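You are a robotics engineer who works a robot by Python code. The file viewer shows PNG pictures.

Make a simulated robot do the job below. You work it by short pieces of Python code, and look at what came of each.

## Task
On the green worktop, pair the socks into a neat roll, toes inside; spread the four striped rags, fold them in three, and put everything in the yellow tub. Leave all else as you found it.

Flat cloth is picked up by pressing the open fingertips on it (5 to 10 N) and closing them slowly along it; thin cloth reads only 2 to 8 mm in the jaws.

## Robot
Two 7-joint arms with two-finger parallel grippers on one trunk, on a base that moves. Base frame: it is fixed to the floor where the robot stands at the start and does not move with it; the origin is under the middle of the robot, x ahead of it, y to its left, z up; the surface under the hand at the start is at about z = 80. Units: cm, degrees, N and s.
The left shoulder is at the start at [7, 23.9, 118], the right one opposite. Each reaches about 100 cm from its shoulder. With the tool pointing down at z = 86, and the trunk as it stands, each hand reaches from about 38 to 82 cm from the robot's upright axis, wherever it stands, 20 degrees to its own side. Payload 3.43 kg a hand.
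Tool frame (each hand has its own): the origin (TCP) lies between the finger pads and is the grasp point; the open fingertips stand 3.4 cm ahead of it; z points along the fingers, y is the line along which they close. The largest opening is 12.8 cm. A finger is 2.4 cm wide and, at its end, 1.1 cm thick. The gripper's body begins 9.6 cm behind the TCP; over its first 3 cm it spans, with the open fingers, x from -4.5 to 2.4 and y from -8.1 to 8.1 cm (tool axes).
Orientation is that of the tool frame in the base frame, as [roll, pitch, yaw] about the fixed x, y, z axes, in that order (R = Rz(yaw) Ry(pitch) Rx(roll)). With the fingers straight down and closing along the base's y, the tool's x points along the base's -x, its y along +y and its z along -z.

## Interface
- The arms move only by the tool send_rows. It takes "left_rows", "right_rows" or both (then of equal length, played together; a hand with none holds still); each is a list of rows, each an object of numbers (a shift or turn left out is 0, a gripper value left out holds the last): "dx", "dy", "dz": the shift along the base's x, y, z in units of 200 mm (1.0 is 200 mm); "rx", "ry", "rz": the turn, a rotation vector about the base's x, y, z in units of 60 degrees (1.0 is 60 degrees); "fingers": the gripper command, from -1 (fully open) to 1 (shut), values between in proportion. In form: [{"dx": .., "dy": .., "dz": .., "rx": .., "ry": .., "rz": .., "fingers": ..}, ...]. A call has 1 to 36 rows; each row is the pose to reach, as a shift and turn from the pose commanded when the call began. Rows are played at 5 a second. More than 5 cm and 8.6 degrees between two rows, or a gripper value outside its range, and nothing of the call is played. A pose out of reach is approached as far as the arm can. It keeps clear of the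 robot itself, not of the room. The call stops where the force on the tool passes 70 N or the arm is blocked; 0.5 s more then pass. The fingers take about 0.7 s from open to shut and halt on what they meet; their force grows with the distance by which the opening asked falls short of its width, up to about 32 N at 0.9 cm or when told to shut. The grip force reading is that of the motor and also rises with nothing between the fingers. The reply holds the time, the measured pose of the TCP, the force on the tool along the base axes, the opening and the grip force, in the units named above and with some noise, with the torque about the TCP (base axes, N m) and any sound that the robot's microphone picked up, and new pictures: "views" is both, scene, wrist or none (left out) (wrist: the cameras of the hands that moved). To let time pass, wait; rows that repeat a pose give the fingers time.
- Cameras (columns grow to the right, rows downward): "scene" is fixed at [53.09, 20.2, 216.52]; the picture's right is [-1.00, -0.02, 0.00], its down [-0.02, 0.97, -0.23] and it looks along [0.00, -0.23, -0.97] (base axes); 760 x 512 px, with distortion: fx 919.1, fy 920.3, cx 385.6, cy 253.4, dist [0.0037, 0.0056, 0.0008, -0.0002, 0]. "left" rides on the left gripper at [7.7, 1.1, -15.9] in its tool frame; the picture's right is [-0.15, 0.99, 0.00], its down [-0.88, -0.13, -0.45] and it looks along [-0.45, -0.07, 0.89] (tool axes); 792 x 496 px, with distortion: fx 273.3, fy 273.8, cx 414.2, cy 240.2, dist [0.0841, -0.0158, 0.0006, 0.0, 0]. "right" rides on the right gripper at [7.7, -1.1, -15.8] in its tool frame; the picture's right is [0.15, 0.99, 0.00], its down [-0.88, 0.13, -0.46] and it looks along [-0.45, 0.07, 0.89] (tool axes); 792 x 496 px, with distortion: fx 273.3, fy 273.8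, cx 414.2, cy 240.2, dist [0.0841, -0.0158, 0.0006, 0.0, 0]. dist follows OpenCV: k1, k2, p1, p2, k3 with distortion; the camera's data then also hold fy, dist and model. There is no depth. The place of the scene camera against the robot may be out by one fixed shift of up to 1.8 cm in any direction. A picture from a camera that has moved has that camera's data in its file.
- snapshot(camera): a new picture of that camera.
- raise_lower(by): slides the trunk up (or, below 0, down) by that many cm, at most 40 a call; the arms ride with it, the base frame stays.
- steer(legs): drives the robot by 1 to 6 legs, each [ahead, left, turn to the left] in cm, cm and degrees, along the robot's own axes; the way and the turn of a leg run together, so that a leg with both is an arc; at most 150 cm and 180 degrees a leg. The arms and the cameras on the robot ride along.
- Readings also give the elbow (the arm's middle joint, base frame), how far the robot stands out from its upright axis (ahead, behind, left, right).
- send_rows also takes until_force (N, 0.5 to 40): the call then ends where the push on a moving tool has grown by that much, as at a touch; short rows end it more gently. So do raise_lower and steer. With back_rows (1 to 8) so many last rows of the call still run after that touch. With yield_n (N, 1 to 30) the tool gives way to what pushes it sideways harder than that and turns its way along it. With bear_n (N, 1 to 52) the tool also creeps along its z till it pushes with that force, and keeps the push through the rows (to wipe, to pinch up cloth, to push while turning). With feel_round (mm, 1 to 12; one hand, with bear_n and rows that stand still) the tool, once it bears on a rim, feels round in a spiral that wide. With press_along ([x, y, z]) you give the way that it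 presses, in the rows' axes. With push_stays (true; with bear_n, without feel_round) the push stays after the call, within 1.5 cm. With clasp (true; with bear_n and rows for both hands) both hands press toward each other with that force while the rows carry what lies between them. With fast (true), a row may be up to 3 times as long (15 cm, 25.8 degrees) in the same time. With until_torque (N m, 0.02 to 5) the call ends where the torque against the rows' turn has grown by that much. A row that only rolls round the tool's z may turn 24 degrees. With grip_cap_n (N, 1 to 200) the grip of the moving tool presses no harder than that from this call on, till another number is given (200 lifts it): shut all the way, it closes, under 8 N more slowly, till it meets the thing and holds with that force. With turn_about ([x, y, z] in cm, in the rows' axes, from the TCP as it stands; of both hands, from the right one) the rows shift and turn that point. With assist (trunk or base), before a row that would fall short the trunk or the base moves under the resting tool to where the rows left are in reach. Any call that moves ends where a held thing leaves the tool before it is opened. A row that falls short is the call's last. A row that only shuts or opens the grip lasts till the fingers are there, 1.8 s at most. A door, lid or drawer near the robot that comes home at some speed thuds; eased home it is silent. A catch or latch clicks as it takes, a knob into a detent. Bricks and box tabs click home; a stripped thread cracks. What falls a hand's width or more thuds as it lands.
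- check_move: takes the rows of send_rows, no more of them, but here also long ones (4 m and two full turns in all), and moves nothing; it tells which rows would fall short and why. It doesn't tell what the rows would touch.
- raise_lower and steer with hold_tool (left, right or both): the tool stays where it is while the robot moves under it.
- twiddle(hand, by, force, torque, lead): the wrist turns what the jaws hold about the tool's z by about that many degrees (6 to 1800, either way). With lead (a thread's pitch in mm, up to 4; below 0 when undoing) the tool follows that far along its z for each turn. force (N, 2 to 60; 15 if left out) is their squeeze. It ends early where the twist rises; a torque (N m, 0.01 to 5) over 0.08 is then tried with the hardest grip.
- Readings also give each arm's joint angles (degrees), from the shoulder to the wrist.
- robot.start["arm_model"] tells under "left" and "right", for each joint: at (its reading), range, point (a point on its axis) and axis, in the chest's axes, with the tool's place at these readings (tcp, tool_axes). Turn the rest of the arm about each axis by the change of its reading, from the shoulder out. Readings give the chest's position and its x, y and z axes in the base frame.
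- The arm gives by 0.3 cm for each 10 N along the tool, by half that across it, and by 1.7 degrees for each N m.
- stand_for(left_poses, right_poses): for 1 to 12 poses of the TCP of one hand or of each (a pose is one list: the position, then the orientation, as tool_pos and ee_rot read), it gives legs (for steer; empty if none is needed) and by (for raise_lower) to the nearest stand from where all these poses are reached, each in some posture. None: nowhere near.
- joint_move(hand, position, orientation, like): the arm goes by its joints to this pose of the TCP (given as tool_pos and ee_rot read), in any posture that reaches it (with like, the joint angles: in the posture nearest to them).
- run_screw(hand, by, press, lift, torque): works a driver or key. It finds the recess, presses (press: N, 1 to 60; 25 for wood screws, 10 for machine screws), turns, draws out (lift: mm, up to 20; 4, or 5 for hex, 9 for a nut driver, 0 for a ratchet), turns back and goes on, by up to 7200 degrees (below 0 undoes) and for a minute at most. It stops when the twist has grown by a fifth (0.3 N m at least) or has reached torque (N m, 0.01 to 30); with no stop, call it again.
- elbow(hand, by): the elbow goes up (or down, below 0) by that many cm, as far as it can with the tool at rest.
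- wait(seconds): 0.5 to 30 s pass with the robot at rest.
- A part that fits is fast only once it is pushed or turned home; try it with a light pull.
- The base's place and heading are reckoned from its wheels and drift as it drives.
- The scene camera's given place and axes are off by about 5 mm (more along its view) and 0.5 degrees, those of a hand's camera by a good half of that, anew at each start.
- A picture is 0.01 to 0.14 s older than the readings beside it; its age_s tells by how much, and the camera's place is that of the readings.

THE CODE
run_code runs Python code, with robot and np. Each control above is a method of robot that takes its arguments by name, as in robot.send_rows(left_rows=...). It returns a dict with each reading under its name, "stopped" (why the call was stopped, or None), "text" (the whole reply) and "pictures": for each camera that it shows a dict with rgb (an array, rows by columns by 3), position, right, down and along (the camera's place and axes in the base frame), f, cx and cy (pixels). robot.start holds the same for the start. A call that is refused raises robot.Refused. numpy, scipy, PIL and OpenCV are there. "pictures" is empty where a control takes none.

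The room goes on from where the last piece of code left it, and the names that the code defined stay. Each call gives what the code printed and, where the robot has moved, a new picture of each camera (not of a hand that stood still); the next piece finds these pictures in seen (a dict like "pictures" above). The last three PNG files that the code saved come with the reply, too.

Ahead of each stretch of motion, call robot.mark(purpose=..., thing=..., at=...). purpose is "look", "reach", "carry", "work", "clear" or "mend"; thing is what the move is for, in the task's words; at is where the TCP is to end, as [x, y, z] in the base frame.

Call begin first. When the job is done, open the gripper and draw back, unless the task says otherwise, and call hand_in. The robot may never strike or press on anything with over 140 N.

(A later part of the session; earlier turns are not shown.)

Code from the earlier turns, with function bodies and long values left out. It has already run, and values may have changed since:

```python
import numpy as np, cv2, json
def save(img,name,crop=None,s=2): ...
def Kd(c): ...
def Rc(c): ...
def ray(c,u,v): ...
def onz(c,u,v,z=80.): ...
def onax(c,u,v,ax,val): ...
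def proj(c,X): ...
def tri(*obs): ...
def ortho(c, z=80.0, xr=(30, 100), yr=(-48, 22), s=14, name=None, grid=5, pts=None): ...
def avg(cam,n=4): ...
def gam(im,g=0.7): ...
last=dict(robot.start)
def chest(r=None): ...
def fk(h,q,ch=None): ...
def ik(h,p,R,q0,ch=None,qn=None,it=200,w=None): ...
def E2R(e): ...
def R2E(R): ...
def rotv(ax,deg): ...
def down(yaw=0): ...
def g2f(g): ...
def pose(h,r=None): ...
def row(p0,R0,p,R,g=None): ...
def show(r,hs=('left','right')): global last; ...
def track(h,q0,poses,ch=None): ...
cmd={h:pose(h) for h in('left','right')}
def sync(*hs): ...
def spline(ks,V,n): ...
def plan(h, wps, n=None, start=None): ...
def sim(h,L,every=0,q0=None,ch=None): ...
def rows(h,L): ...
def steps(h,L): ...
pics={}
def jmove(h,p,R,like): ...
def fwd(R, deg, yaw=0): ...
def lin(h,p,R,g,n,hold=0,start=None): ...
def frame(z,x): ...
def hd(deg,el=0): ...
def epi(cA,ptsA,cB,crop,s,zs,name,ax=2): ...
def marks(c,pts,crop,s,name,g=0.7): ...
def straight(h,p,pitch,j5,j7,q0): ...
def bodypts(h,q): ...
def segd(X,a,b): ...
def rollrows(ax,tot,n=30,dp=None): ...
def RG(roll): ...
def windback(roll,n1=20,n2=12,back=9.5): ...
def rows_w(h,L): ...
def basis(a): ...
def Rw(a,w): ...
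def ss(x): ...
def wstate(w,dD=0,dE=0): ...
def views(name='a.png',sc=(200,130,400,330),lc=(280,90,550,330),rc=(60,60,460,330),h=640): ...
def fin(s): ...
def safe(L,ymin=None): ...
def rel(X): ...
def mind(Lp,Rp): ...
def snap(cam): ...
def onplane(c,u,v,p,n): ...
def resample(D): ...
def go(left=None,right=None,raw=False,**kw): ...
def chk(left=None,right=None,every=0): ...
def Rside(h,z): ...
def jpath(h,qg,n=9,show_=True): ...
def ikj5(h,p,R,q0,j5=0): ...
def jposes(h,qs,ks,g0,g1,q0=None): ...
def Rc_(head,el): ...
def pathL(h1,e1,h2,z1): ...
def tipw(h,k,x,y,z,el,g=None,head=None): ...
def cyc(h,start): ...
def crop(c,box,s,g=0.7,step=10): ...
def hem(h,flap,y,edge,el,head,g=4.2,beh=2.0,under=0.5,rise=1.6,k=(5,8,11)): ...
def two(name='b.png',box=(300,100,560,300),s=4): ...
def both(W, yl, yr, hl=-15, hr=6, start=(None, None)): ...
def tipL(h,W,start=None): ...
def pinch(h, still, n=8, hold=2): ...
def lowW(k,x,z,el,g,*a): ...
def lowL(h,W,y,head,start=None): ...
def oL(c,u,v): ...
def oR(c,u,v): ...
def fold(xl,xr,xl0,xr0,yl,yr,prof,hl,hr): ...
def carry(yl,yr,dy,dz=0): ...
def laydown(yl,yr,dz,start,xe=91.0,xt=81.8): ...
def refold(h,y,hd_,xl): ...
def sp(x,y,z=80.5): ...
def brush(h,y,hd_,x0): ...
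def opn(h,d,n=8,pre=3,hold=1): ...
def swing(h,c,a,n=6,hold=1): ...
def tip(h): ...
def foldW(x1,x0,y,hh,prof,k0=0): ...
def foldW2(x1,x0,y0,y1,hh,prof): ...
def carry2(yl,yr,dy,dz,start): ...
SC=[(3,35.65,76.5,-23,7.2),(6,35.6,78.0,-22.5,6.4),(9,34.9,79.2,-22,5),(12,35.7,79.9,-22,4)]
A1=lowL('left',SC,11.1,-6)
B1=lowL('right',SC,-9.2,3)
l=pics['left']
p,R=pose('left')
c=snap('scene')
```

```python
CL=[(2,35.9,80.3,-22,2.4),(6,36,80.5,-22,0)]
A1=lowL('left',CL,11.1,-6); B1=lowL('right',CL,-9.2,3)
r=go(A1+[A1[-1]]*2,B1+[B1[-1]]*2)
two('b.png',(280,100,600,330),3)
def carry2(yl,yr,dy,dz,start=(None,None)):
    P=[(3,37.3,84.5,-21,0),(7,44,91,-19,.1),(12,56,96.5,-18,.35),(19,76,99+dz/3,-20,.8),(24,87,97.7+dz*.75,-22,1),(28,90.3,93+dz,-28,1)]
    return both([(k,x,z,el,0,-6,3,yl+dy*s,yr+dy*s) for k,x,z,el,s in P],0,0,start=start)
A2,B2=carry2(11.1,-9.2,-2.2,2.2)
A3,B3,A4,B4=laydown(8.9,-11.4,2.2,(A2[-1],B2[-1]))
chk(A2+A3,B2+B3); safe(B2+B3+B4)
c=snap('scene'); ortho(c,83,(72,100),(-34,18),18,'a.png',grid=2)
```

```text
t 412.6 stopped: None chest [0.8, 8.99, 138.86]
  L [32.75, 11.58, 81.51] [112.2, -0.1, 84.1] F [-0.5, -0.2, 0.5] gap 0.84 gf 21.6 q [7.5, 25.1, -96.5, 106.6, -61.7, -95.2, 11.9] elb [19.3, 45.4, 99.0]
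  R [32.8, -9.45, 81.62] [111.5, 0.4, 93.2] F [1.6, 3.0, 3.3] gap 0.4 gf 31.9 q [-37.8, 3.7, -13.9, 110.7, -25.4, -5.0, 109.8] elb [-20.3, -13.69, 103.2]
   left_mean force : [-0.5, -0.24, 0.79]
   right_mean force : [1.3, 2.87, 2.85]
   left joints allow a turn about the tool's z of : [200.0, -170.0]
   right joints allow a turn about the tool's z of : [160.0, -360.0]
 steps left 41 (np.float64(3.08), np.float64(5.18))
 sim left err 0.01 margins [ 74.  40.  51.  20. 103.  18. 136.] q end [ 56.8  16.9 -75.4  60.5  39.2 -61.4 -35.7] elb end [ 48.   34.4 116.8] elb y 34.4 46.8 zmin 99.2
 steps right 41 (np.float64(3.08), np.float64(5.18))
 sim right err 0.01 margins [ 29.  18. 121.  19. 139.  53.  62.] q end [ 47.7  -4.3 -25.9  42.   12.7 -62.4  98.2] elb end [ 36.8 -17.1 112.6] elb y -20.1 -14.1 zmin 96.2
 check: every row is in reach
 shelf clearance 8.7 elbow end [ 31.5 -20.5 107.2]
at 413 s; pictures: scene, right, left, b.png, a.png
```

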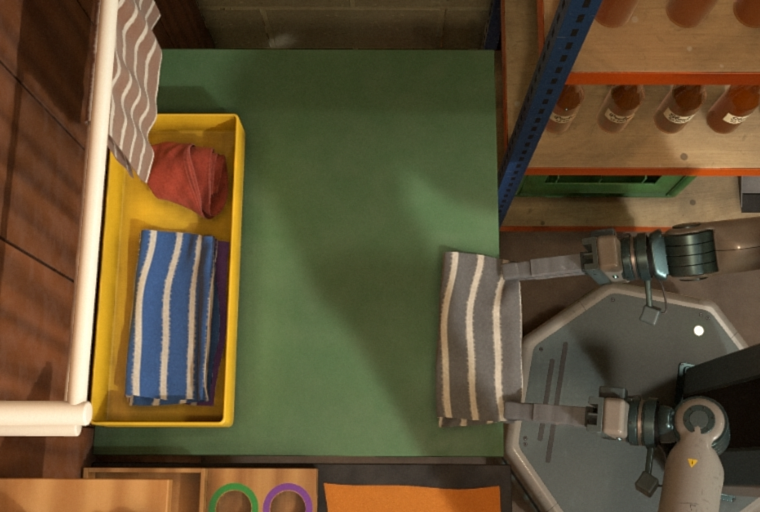

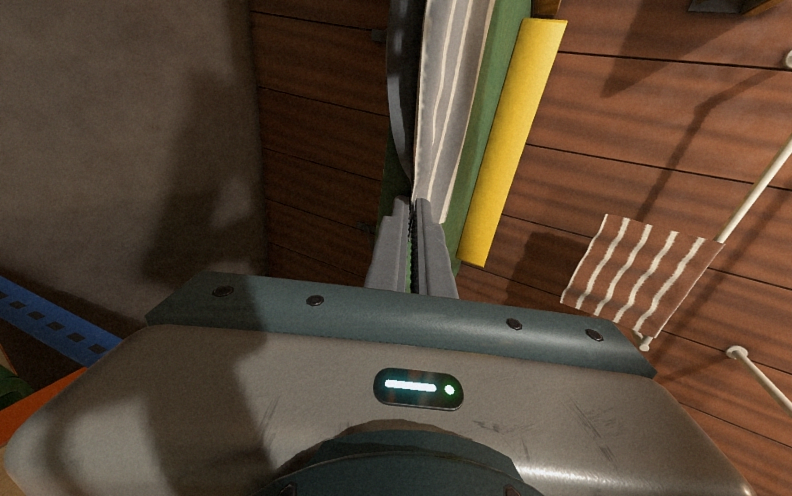

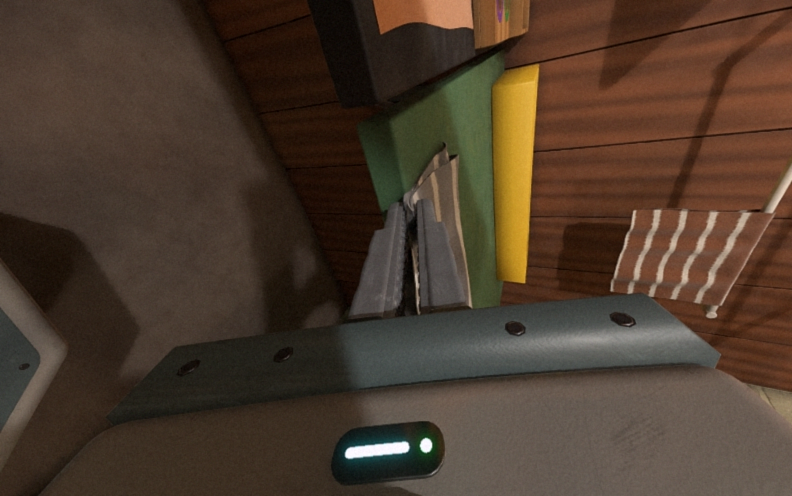

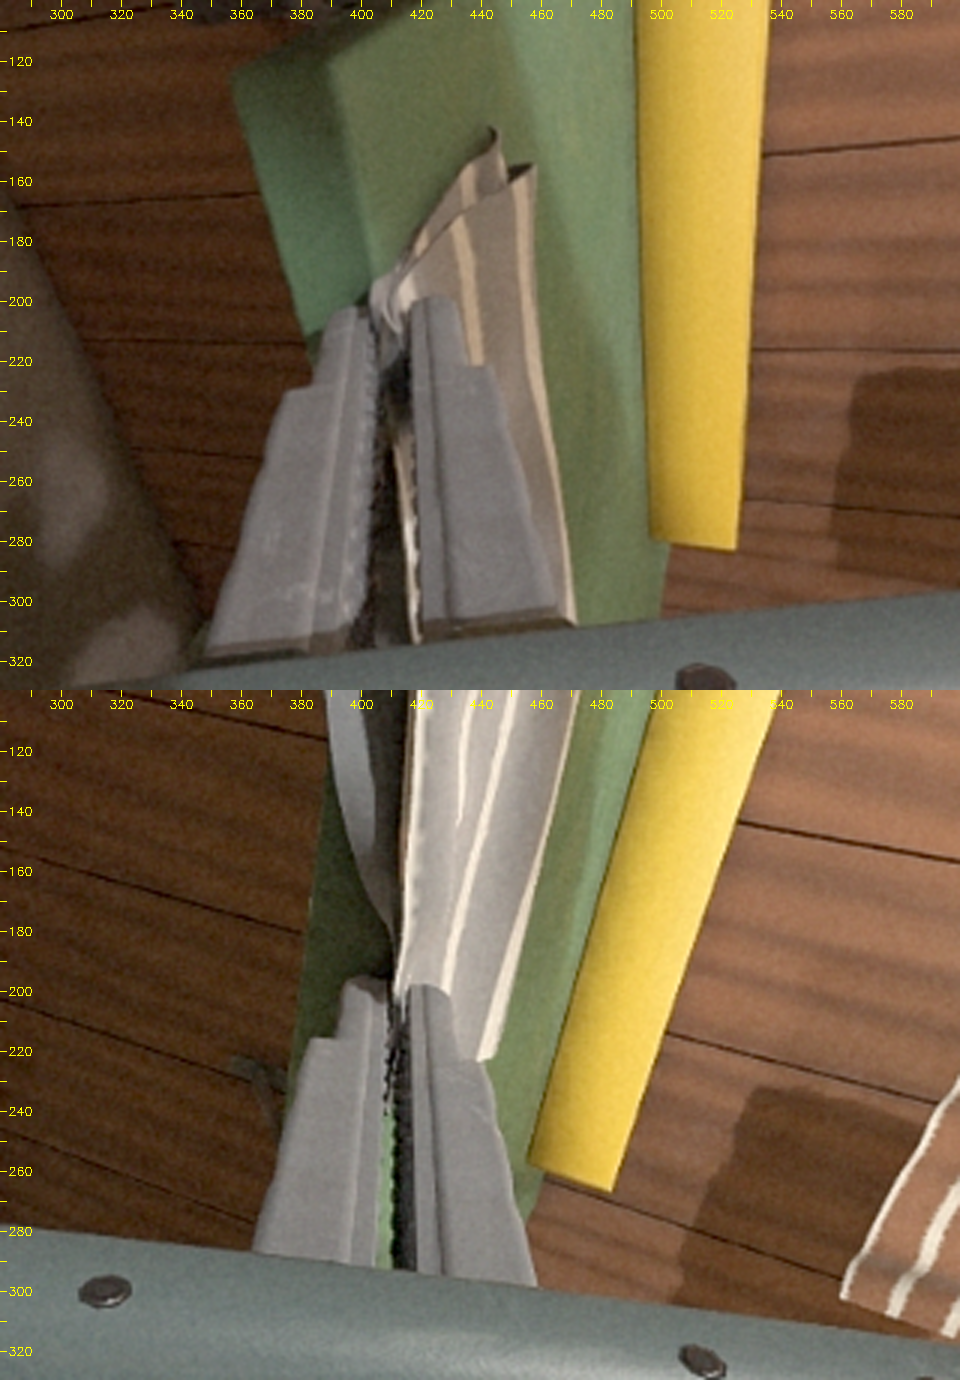

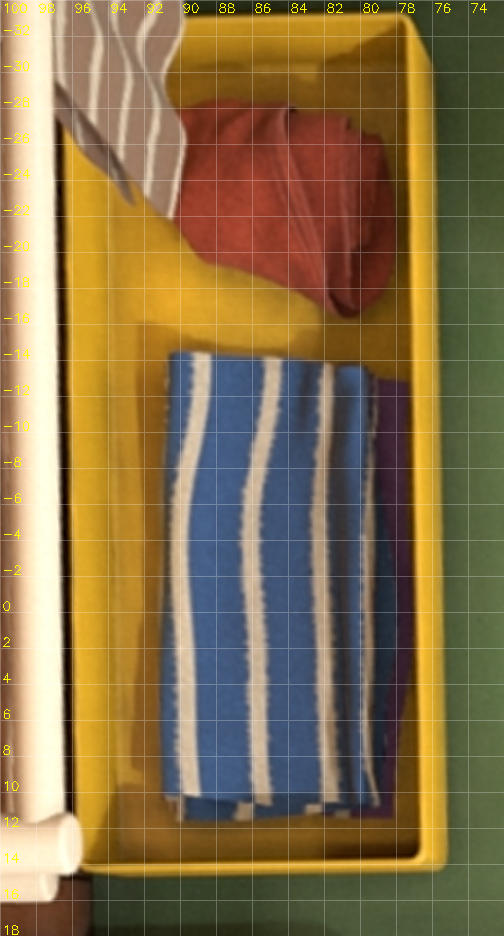

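```python
robot.mark(purpose='carry',thing='grey striped rag',at=[float(v) for v in A3[-1][0]])
r=go(A2+A3,B2+B3)
c=snap('scene'); ortho(c,84,(72,100),(-34,18),18,'a.png',grid=2)
two('b.png',(280,60,600,330),3)
```

```text
t 418.2 stopped: None chest [1.3, 8.92, 138.87]
  L [77.89, 9.56, 100.56] [110.8, 0.1, 84.0] F [-0.8, -0.3, 0.3] gap 0.84 gf 21.4 q [46.2, 28.1, -73.2, 96.4, -16.8, -68.1, -6.3] elb [43.4, 43.3, 112.4]
  R [77.77, -11.49, 100.49] [110.6, 0.2, 92.9] F [0.8, 2.3, -1.6] gap 0.38 gf 31.6 q [24.3, 2.8, -23.6, 88.0, -4.6, -41.2, 107.1] elb [23.3, -20.2, 101.1]
   left joints allow a turn about the tool's z of : [220.0, -180.0]
   right joints allow a turn about the tool's z of : [40.0, -360.0]
t 423.6 stopped: None chest [1.44, 8.89, 138.93]
  L [80.38, 9.11, 86.86] [154.5, -0.2, 84.0] F [-0.8, 0.3, 0.5] gap 0.82 gf 20.8 q [56.1, 17.8, -74.4, 63.3, 38.0, -63.2, -34.9] elb [48.2, 35.0, 116.4]
  R [80.19, -11.6, 86.84] [154.2, 0.0, 92.9] F [0.4, 1.6, -0.5] gap 0.38 gf 31.8 q [45.7, -3.1, -26.9, 47.4, 12.6, -64.9, 99.5] elb [36.2, -17.9, 111.2]
   left joints allow a turn about the tool's z of : [160.0, -250.0]
   right joints allow a turn about the tool's z of : [90.0, -300.0]
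at 424 s; pictures: scene, right, left, a.png, b.png
```

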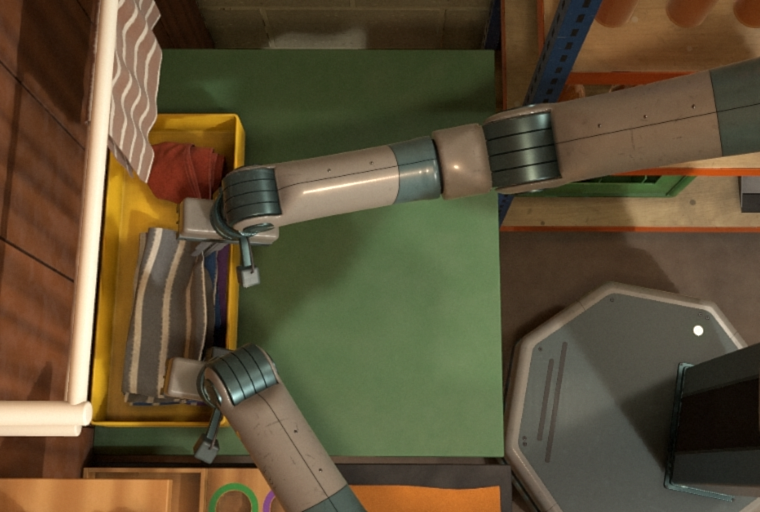

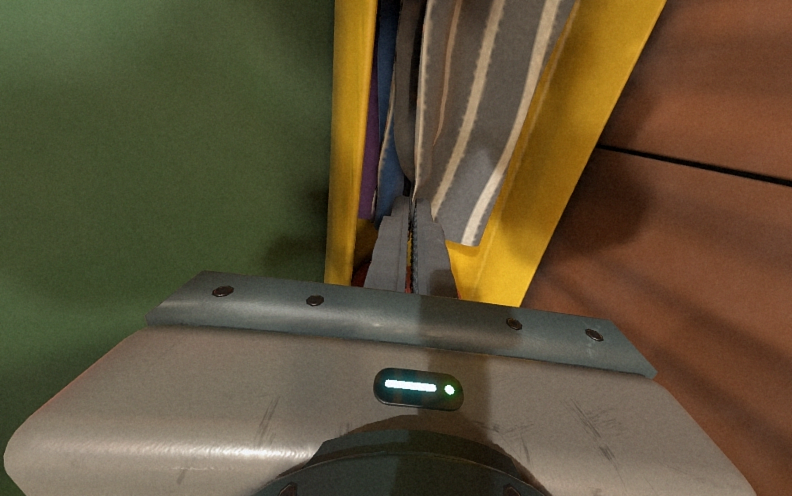

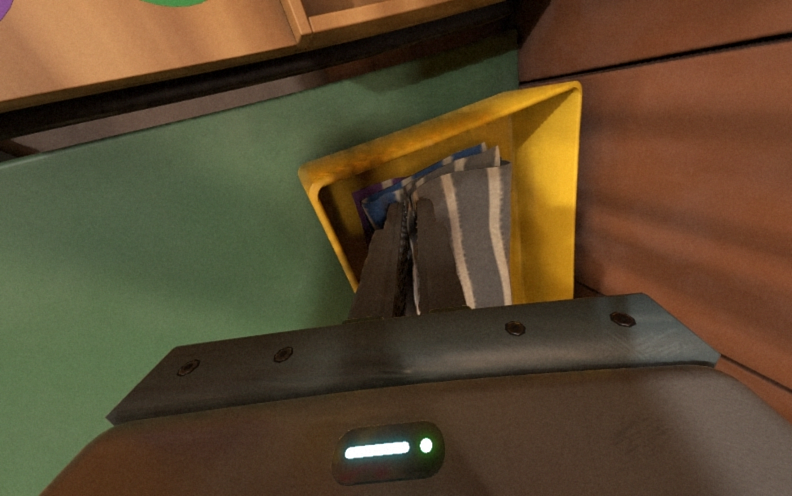

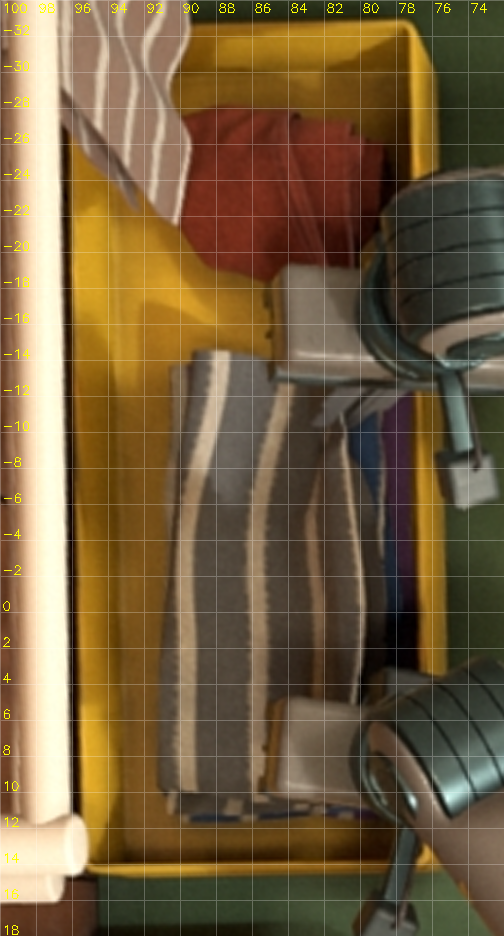

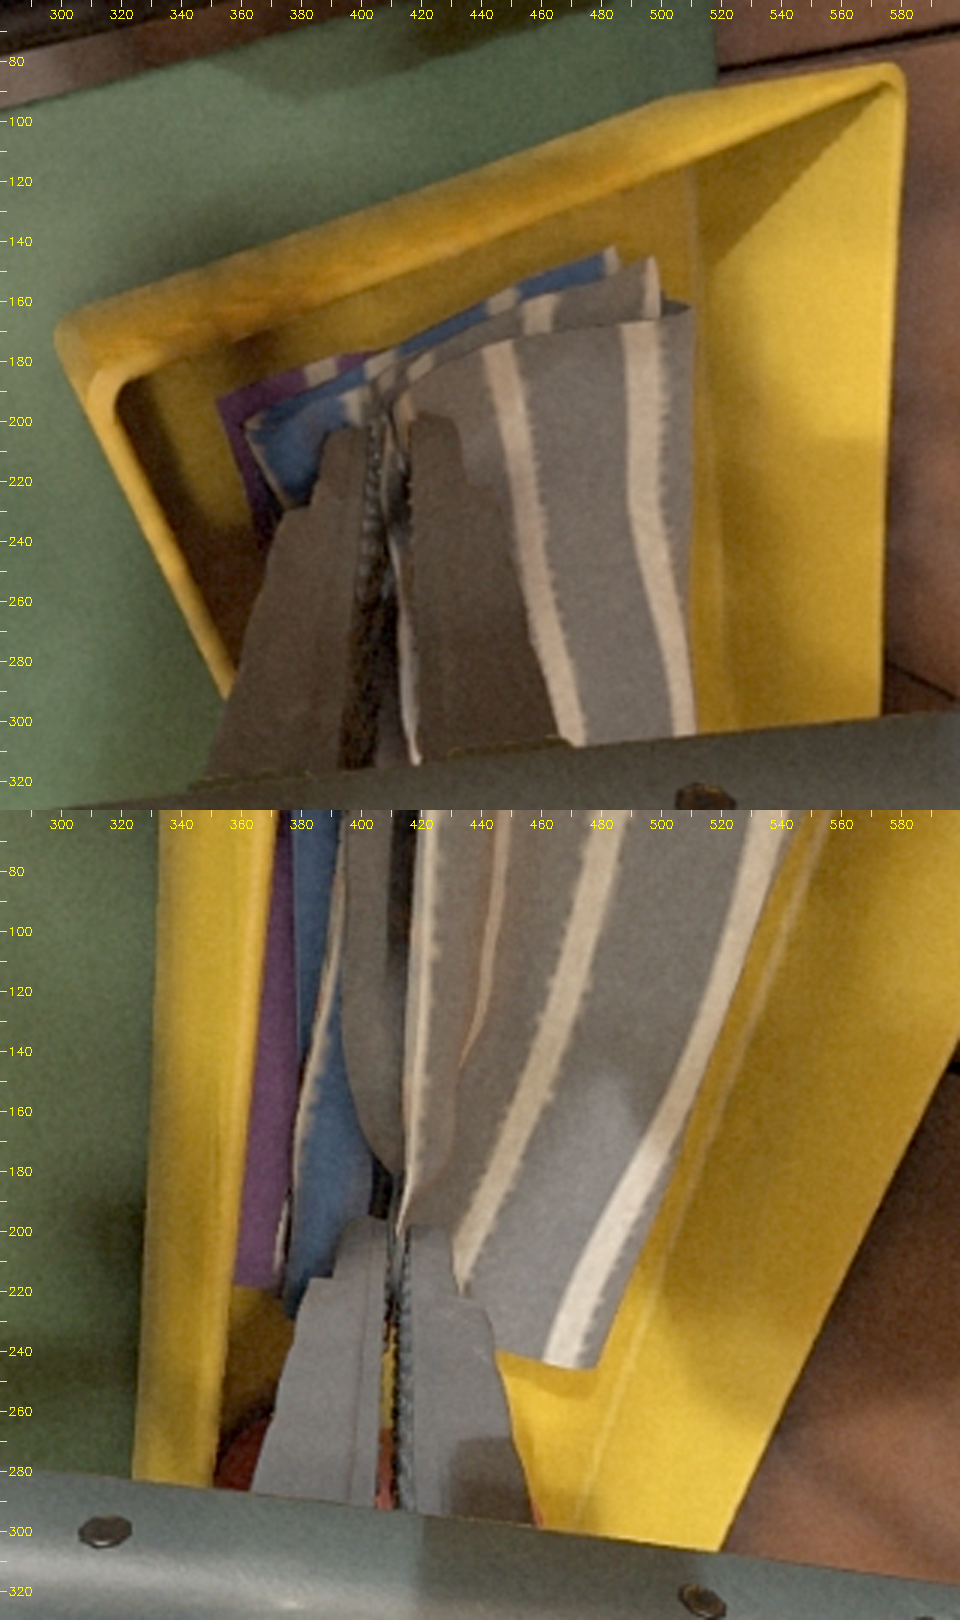

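```python
robot.mark(purpose='clear',thing='grey striped rag',at=[float(v) for v in A4[-1][0]])
r=go(A4,B4)
c=snap('scene'); ortho(c,84,(72,100),(-34,18),18,'a.png',grid=2)
two('b.png',(280,60,600,330),3)
```

```text
t 425.8 stopped: None chest [1.4, 8.91, 138.86]
  L [77.8, 9.16, 96.6] [142.3, 0.2, 84.0] F [-0.3, -0.2, -0.2] gap 3.12 gf 0.0 q [57.3, 26.1, -75.1, 88.4, 26.0, -72.3, -20.9] elb [48.1, 41.1, 118.1]
  R [77.6, -11.59, 96.52] [142.2, 0.2, 93.0] F [-0.1, 1.9, -1.3] gap 3.08 gf 0.0 q [37.3, 2.5, -27.2, 78.2, 9.6, -73.6, 104.4] elb [31.2, -21.2, 106.6]
   left joints allow a turn about the tool's z of : [200.0, -220.0]
   right joints allow a turn about the tool's z of : [70.0, -360.0]
at 426 s; pictures: scene, right, left, a.png, b.png
```

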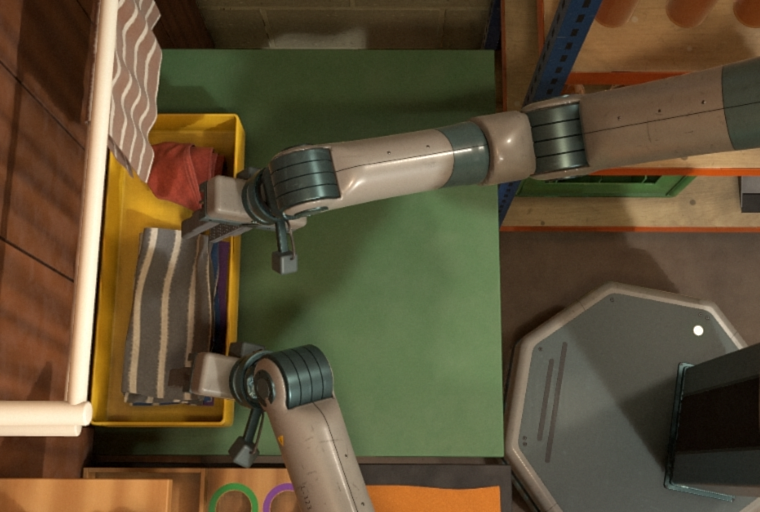

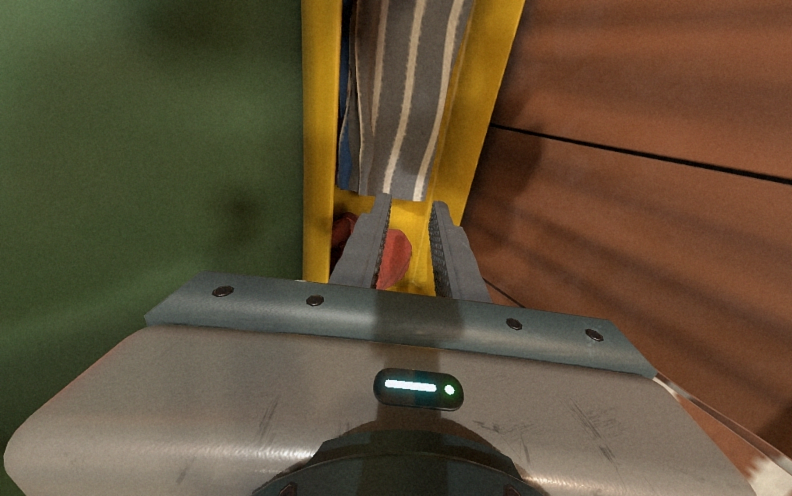

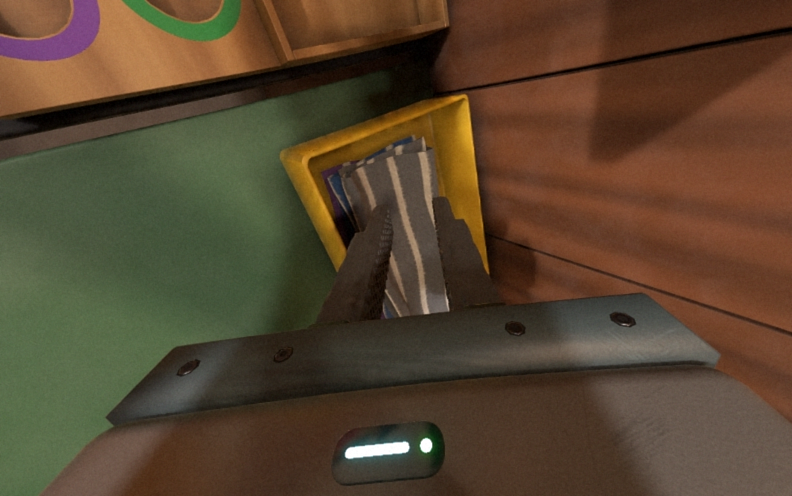

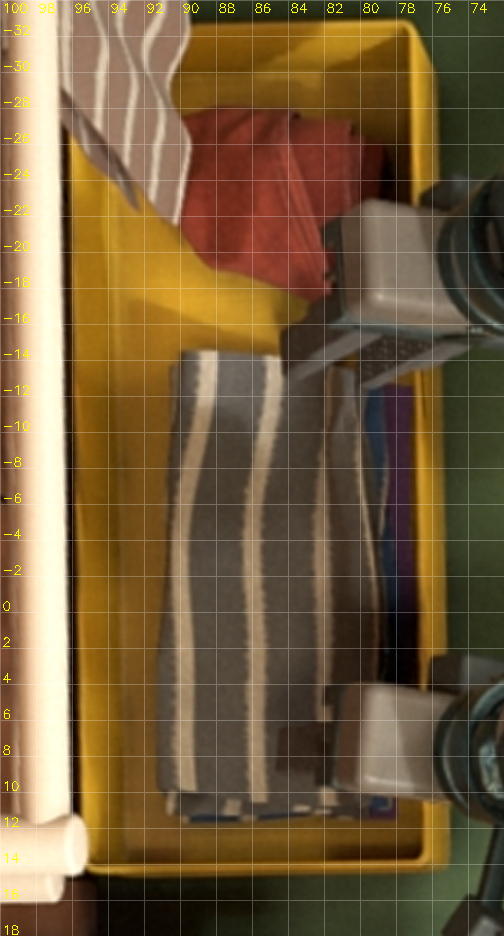

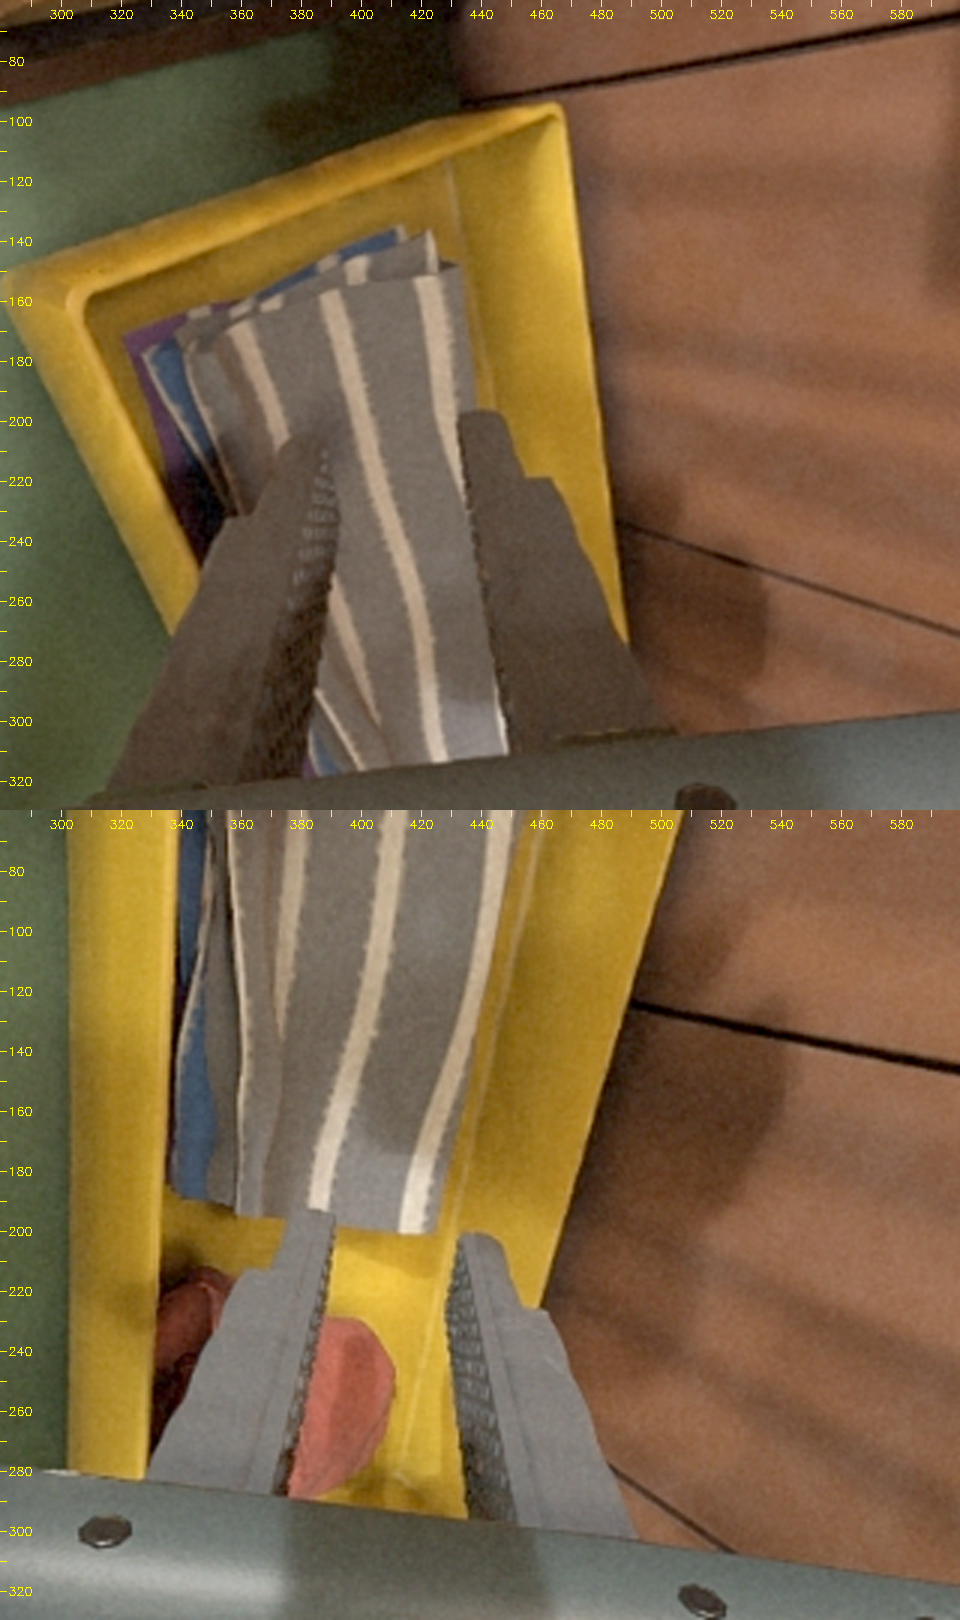

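```python
def safe2(L,ch=None,q0=None,pr=True):
    q=np.array(last['right_joint angles'] if q0 is None else q0,float); worst=1e9
    for p,R,g in L:
        q,e,el=ik('right',p,R,q,ch,it=30); t,T,pts,_=fk('right',q,ch) if ch is not None else fk('right',q)
        for A,B in((pts[1],pts[3]),(pts[3],pts[5])):
            for s in np.linspace(0,1,12):
                X=A+(B-A)*s; worst=min(worst,np.hypot(max(0,abs(X[0]-29.8)-2.2),max(0,X[1]+35.2))-6)
                if X[0]<32:
                    for zb in(93,135): worst=min(worst,np.hypot(max(0,X[1]+35.2),X[2]-zb+1)-6.3)
    if pr: print(' shelf clearance',round(worst,1),'elbow end',el)
    return worst
```

```text
at 426 s; pictures: none, as the robot has not moved
```

```python
c_,C_=chest()
ql0=np.array(last['left_joint angles'],float); qr0=np.array(last['right_joint angles'],float)
def atheight(h,dz,q0):
    q=q0.copy(); p,R=cmd[h]
    for s in np.linspace(0,1,8): q,e,el=ik(h,p,R,q,(c_+[0,0,dz*s],C_),it=40)
    return q,e
def appr(hl,hr,yl=-16.2,yr=-35.7):
    L=tipL('left',[(6,74,3,97,-30,3.8,-9),(14,73,-7,101,5,4.0,hl*0.75),(21,77,yl+3,105,33,4.2,hl),(27,83.9,yl,109.5,33,4.2,hl)])
    R_=tipL('right',[(6,74,-18,97,-30,3.8,-2),(14,73,-27.5,101,5,4.0,hr*0.8),(21,77,yr+1.2,104.5,33,4.2,hr),(27,83.8,yr,108.8,33,4.2,hr)])
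    return L,R_
for dz in (-6,-8.5,-11,-13):
    ch=(c_+[0,0,dz],C_); ql,e1=atheight('left',dz,ql0); qr,e2=atheight('right',dz,qr0)
    print('dz',dz,ql,e1,qr,e2)
    for hl,hr in((-25,-10),(-32,-15)):
        L,R_=appr(hl,hr)
        sim('left',L,q0=ql,ch=ch); sim('right',R_,q0=qr,ch=ch); safe2(R_,ch,qr)
```

```text
dz -6 [ 61.6  27.  -73.6  92.3  30.2 -77.6 -22.2] 0.01 [ 41.1   2.3 -26.4  81.9  11.1 -80.9 104.5] 0.01
 sim left err 0 margins [109.  18.  52.  37.  84.  32. 116.] q end [ 57.7  -5.4 -94.3  38.6 -79.2 -66.9  55.6] elb end [ 45.7  17.8 110.1] elb y 17.8 41.7 zmin 105.1
 sim right err 0.01 margins [ 76.  21. 121.  38. 138.  35.  53.] q end [ 34.7  -1.3  14.5  52.7 -24.   38.1 107.6] elb end [ 30.1 -20.4  99.5] elb y -26.6 -17.7 zmin 91.5
 shelf clearance 2.5 elbow end [ 30.1 -20.4  99.5]
 sim left err 0 margins [109.  20.  53.  37.  78.  32. 109.] q end [ 57.9  -2.6 -93.5  40.2 -85.9 -63.3  62.9] elb end [ 46.5  19.8 110.1] elb y 19.8 41.7 zmin 105.2
 sim right err 0.01 margins [ 76.  14. 121.  38. 128.  35.  50.] q end [ 36.   -6.9  24.2  52.9 -32.4  39.2 105.5] elb end [ 31.3 -16.9 100.1] elb y -26.3 -13.1 zmin 91.3
 shelf clearance 3.0 elbow end [ 31.3 -16.9 100.1]
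dz -8.5 [ 63.2  27.4 -72.6  93.9  31.9 -80.  -22.7] 0.0 [ 42.7   2.1 -25.9  83.5  11.6 -84.  104.6] 0.0
 sim left err 0 margins [107.  20.  52.  35.  86.  30. 121.] q end [ 59.5  -2.9 -93.7  45.4 -76.6 -66.4  50.8] elb end [ 47.   19.6 108.6] elb y 19.6 41.8 zmin 103.8
 sim right err 0.01 margins [ 77.  21. 121.  35. 138.  32.  53.] q end [ 34.1  -1.2  13.1  57.9 -24.4  33.4 109.4] elb end [ 29.7 -20.4  96.7] elb y -27.0 -18.1 zmin 89.2
 shelf clearance 1.9 elbow end [ 29.7 -20.4  96.7]
 sim left err 0 margins [107.  23.  54.  35.  80.  30. 114.] q end [ 59.3  -0.1 -92.2  46.8 -83.8 -61.9  58.3] elb end [ 47.5  21.5 108.5] elb y 21.5 41.8 zmin 103.6
 sim right err 0.01 margins [ 77.  14. 121.  35. 127.  32.  49.] q end [ 35.5  -7.3  22.9  58.1 -33.8  34.7 108. ] elb end [ 31.  -16.5  97.4] elb y -26.6 -13.4 zmin 89.0
 shelf clearance 2.3 elbow end [ 31.  -16.5  97.4]
dz -11 [ 65.1  27.6 -71.8  95.2  33.7 -82.1 -23.1] 0.0 [ 44.3   2.  -25.6  84.9  12.1 -87.1 104.7] 0.0
 sim left err 0 margins [106.  22.  52.  33.  89.  28. 125.] q end [ 61.4  -0.9 -93.4  50.9 -73.8 -65.9  46.9] elb end [ 48.1  20.9 107.3] elb y 20.9 41.9 zmin 102.6
 sim right err 0.01 margins [ 78.  22. 122.  33. 139.  29.  53.] q end [ 33.8  -0.8  11.6  62.4 -24.6  29.  110.9] elb end [ 29.6 -20.6  94.1] elb y -27.4 -18.7 zmin 87.0
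 shelf clearance 1.8 elbow end [ 29.6 -20.6  94.1]
 sim left err 0 margins [106.  25.  54.  33.  82.  28. 118.] q end [ 61.    1.9 -91.5  52.1 -81.2 -60.7  54.3] elb end [ 48.5  22.9 107. ] elb y 22.9 41.9 zmin 102.3
 sim right err 0.01 margins [ 78.  14. 122.  33. 127.  29.  49.] q end [ 35.2  -7.3  21.2  62.6 -34.8  30.5 110.3] elb end [ 30.9 -16.4  94.8] elb y -26.9 -13.8 zmin 86.8
 shelf clearance 2.2 elbow end [ 30.9 -16.4  94.8]
dz -13 [ 66.6  27.7 -71.1  96.1  35.2 -83.8 -23.4] 0.0 [ 45.8   1.9 -25.2  85.9  12.6 -89.4 104.8] 0.0
 sim left err 0 margins [104.  23.  52.  32.  90.  26. 128.] q end [ 62.9   0.4 -93.2  54.6 -71.7 -65.6  44.1] elb end [ 48.9  21.7 106.2] elb y 21.7 41.9 zmin 101.7
 sim right err 0.01 margins [ 79.  22. 122.  31. 139.  26.  53.] q end [ 33.8  -0.4  10.4  65.6 -24.8  25.7 112.2] elb end [ 29.6 -20.8  92.1] elb y -27.7 -19.1 zmin 85.3
 shelf clearance 2.0 elbow end [ 29.6 -20.8  92.1]
 sim left err 0 margins [104.  26.  55.  32.  84.  26. 121.] q end [ 62.2   3.1 -90.9  55.8 -79.1 -59.9  51.4] elb end [ 49.2  23.7 105.9] elb y 23.7 41.9 zmin 101.2
 sim right err 0.01 margins [ 79.  15. 122.  32. 127.  26.  48.] q end [ 35.2  -7.2  19.8  65.8 -35.8  27.2 112.2] elb end [ 30.9 -16.4  92.8] elb y -27.1 -14.2 zmin 85.0
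 shelf clearance 2.2 elbow end [ 30.9 -16.4  92.8]
at 426 s; pictures: none, as the robot has not moved
```

```python
def appr(hl,hr,xm=77.5,yl=-16.2,yr=-35.7,h6=-4):
    L=tipL('left',[(6,xm-1,5,97,-32,3.8,-10),(14,xm-1.5,-5,101,5,4.0,hl*0.8),(21,78.5,yl+2.5,105,33,4.2,hl),(27,83.9,yl,109.5,33,4.2,hl)])
    R_=tipL('right',[(6,xm,-16,97,-32,3.8,h6),(14,xm,-26,101,5,4.0,hr*0.9),(21,78.5,yr+1.2,104.5,33,4.2,hr),(27,83.8,yr,108.8,33,4.2,hr)])
    return L,R_
for dz in (0,-2.6,-6):
    ch=(c_+[0,0,dz],C_); ql,e1=atheight('left',dz,ql0); qr,e2=atheight('right',dz,qr0)
    print('dz',dz)
    for hl,hr,xm in((-25,-10,77.5),(-28,-14,77.5),(-28,-14,79.5)):
        L,R_=appr(hl,hr,xm)
        sim('left',L,q0=ql,ch=ch); sim('right',R_,q0=qr,ch=ch); safe2(R_,ch,qr)
L,R_=appr(-28,-14); chk(L,R_)
```

```text
dz 0
 sim left err 0.76 margins [109.   4.  54.   3.  72.  42.  95.] q end [ 52.8 -19.3 -92.8   4.7 -91.4 -67.5  77.1] elb end [ 40.9  11.1 114.5] elb y 10.6 41.8 zmin 108.1
 sim right err 0.01 margins [ 81.  16. 120.  33. 126.  43.  47.] q end [ 39.2  -2.1  24.2  34.8 -30.7  52.6 105. ] elb end [ 32.5 -20.8 107.6] elb y -23.2 -14.5 zmin 98.3
 shelf clearance 6.8 elbow end [ 32.5 -20.8 107.6]
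 sim left err 0.66 margins [109.   8.  55.  11.  70.  42.  96.] q end [ 53.  -14.8 -91.7  13.  -93.5 -66.8  75.6] elb end [ 40.    9.4 114.9] elb y 9.4 41.8 zmin 108.2
 sim right err 0.01 margins [ 80.  10. 114.  33. 116.  43.  44.] q end [ 40.3  -5.6  33.4  35.2 -37.4  53.3 102.5] elb end [ 33.2 -18.7 108. ] elb y -22.9 -10.4 zmin 98.3
 shelf clearance 6.7 elbow end [ 33.2 -18.7 108. ]
 sim left err 0.66 margins [109.   6.  56.   5.  68.  43.  93.] q end [ 52.8 -17.3 -90.6   7.3 -96.  -67.   79.1] elb end [ 41.6  12.4 114.2] elb y 11.0 41.4 zmin 108.3
 sim right err 0.01 margins [ 83.  10. 113.  33. 115.  43.  44.] q end [ 40.4  -5.7  34.   35.2 -38.1  53.5 102.7] elb end [ 33.3 -18.6 108.1] elb y -22.5 -10.4 zmin 99.1
 shelf clearance 6.9 elbow end [ 33.3 -18.6 108.1]
dz -2.6
 sim left err 0 margins [111.  12.  56.  22.  75.  40. 107.] q end [ 54.2 -11.3 -90.4  23.9 -88.4 -66.5  65.1] elb end [ 42.9  14.  112.1] elb y 14.0 42.1 zmin 106.4
 sim right err 0.01 margins [ 81.  16. 120.  42. 127.  39.  47.] q end [ 37.   -3.1  22.3  43.9 -31.4  46.3 108.2] elb end [ 31.4 -19.8 103.9] elb y -23.7 -14.9 zmin 95.7
 shelf clearance 6.3 elbow end [ 31.4 -19.8 103.9]
 sim left err 0 margins [111.  13.  57.  24.  72.  40. 104.] q end [ 54.2  -9.6 -89.8  25.8 -91.4 -65.3  67.5] elb end [ 43.4  15.2 111.9] elb y 15.2 42.1 zmin 106.4
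 sim right err 0.01 margins [ 81.  10. 115.  42. 116.  39.  42.] q end [ 38.4  -7.3  31.7  44.2 -39.1  47.5 106.4] elb end [ 32.4 -17.2 104.6] elb y -23.3 -10.9 zmin 95.8
 shelf clearance 6.3 elbow end [ 32.4 -17.2 104.6]
 sim left err 0 margins [111.  13.  58.  24.  71.  41. 104.] q end [ 53.9  -9.6 -88.4  25.8 -92.8 -64.9  67.5] elb end [ 43.3  15.2 111.8] elb y 15.2 41.7 zmin 106.4
 sim right err 0.01 margins [ 84.  10. 115.  42. 116.  40.  43.] q end [ 38.5  -7.4  32.   44.2 -39.5  47.6 106.6] elb end [ 32.4 -17.1 104.6] elb y -22.9 -11.0 zmin 96.5
 shelf clearance 6.5 elbow end [ 32.4 -17.1 104.6]
dz -6
 sim left err 0.01 margins [109.  18.  57.  37.  79.  37. 117.] q end [ 56.   -5.4 -89.   38.6 -84.4 -64.9  55.2] elb end [ 45.3  18.  109.3] elb y 18.0 42.4 zmin 104.3
 sim right err 0.01 margins [ 82.  17. 121.  45. 127.  35.  46.] q end [ 35.4  -3.6  20.2  52.7 -32.7  39.5 111.9] elb end [ 30.7 -19.1  99.8] elb y -24.5 -15.6 zmin 92.6
 shelf clearance 4.7 elbow end [ 30.7 -19.1  99.8]
 sim left err 0.01 margins [109.  19.  58.  38.  76.  37. 114.] q end [ 56.   -4.1 -88.3  39.6 -87.5 -63.   58.2] elb end [ 45.5  18.9 109.2] elb y 18.9 42.3 zmin 104.2
 sim right err 0.01 margins [ 82.  11. 118.  45. 116.  35.  41.] q end [ 37.   -8.5  29.4  52.9 -41.   41.  110.8] elb end [ 31.8 -16.  100.6] elb y -23.9 -11.5 zmin 92.5
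 shelf clearance 5.5 elbow end [ 31.8 -16.  100.6]
 sim left err 0 margins [109.  19.  59.  38.  74.  38. 114.] q end [ 55.5  -4.1 -86.8  39.6 -88.9 -62.4  58.2] elb end [ 45.4  18.9 109. ] elb y 18.9 42.0 zmin 104.2
 sim right err 0.01 margins [ 84.  11. 117.  49. 115.  35.  42.] q end [ 37.   -8.6  29.7  52.9 -41.4  41.1 110.9] elb end [ 31.8 -16.  100.6] elb y -23.5 -11.4 zmin 93.3
 shelf clearance 5.9 elbow end [ 31.8 -16.  100.6]
 steps left 27 (np.float64(1.57), np.float64(5.4))
 sim left err 0.66 margins [109.   8.  55.  11.  70.  42.  96.] q end [ 53.  -14.8 -91.7  13.  -93.5 -66.8  75.6] elb end [ 40.    9.4 114.9] elb y 9.4 41.8 zmin 108.2
 steps right 27 (np.float64(1.54), np.float64(5.3))
 sim right err 0.01 margins [ 80.  10. 114.  33. 116.  43.  44.] q end [ 40.3  -5.6  33.4  35.2 -37.4  53.3 102.5] elb end [ 33.2 -18.7 108. ] elb y -22.9 -10.4 zmin 98.3
 check: left hand would fall short: row 26, 27 (row 26: the arm is stretched; short by 1.2 cm and 0.0 degrees; the last pose is in reach with the trunk moved by -30.0 cm; with assist the robot looks for a place from which the rows are in reach)
at 426 s; pictures: scene
```

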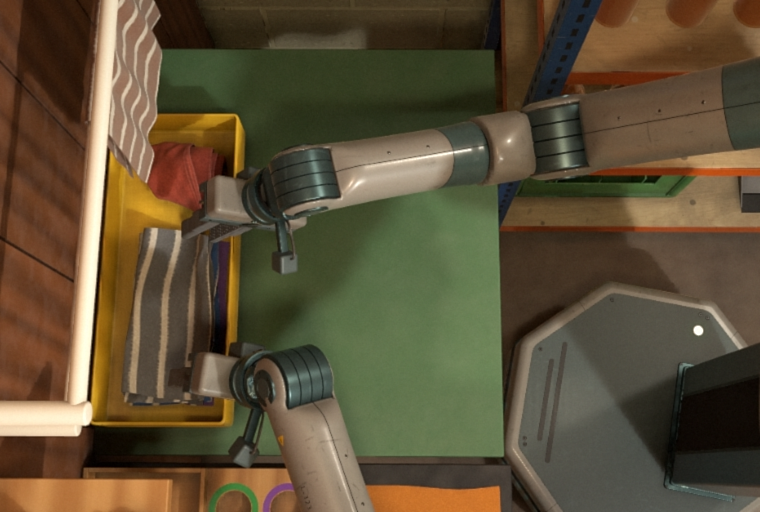

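```python
hl,hr=-26,-10
L=tipL('left',[(6,76.5,5,97.5,-32,3.8,-10),(14,76,-5,102.5,5,4.0,hl*0.8),(22,77.8,-13.2,107.8,33,4.2,hl)])
R_=tipL('right',[(6,77.5,-16,97.5,-32,3.8,-4),(14,77.3,-26,102.5,5,4.0,hr*0.9),(22,77.8,-34.6,107.3,33,4.2,hr)])
chk(L,R_); s=safe(R_); print(mind(L,R_))
if s>3:
    robot.mark(purpose='reach',thing='brown striped rag',at=[float(v) for v in L[-1][0]])
    r=go(L,R_)
    if not r['stopped']:
        r=robot.raise_lower(by=-2.6); show(r); sync()
    c=snap('scene'); pics['scene']=c
    two('b.png',(240,40,640,330),2)
```

```text
steps left 22 (np.float64(1.44), np.float64(5.22))
 sim left err 0 margins [110.  22.  57.  43.  75.  42. 118.] q end [ 48.   -1.  -90.   45.  -89.4 -70.8  54.2] elb end [ 42.5  21.7 110.3] elb y 21.7 41.8 zmin 108.8
 steps right 22 (np.float64(1.45), np.float64(5.01))
 sim right err 0 margins [ 80.  17. 120.  50. 127.  43.  47.] q end [ 27.2  -4.5  21.7  54.3 -31.4  46.4 110.7] elb end [ 25.8 -17.6 102.2] elb y -23.4 -15.1 zmin 98.2
 check: every row is in reach
 shelf clearance 6.7 elbow end [ 25.8 -17.6 102.2]
[10. 10.  9.  9.  9.  9.  9.  9.  9.  9.  9. 10. 10. 10. 10. 11. 11. 11. 11. 12. 12. 12.]
t 431.8 stopped: None chest [1.31, 8.76, 138.85]
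  L [75.2, -12.06, 105.69] [57.3, 0.3, 64.2] F [1.6, -1.6, 2.4] gap 4.01 gf 0.1 q [47.7, -0.5, -89.7, 46.8, -89.1, -70.9, 53.0] elb [42.4, 22.1, 110.1]
  R [74.81, -34.18, 105.08] [57.5, -0.1, 79.7] F [2.3, 3.0, -2.2] gap 4.08 gf 0.1 q [25.9, -4.3, 20.3, 56.3, -29.6, 45.0, 110.1] elb [24.9, -17.6, 101.7]
   left joints allow a turn about the tool's z of : [220.0, -110.0]
   right joints allow a turn about the tool's z of : [100.0, -190.0]
t 433.0 stopped: None chest [1.28, 8.77, 136.34]
  L [75.17, -12.06, 103.1] [57.3, 0.2, 64.2] F [1.7, -1.6, 2.4] gap 4.01 gf 0.0 q [48.1, -0.6, -90.8, 46.5, -88.1, -71.5, 53.2] elb [42.5, 22.0, 107.8]
  R [74.81, -34.16, 102.52] [57.4, -0.1, 79.7] F [1.9, 3.1, -1.8] gap 4.08 gf 0.0 q [26.1, -4.4, 20.4, 56.0, -29.7, 45.3, 110.0] elb [25.0, -17.61, 99.3]
at 433 s; pictures: scene, right, left, b.png
```

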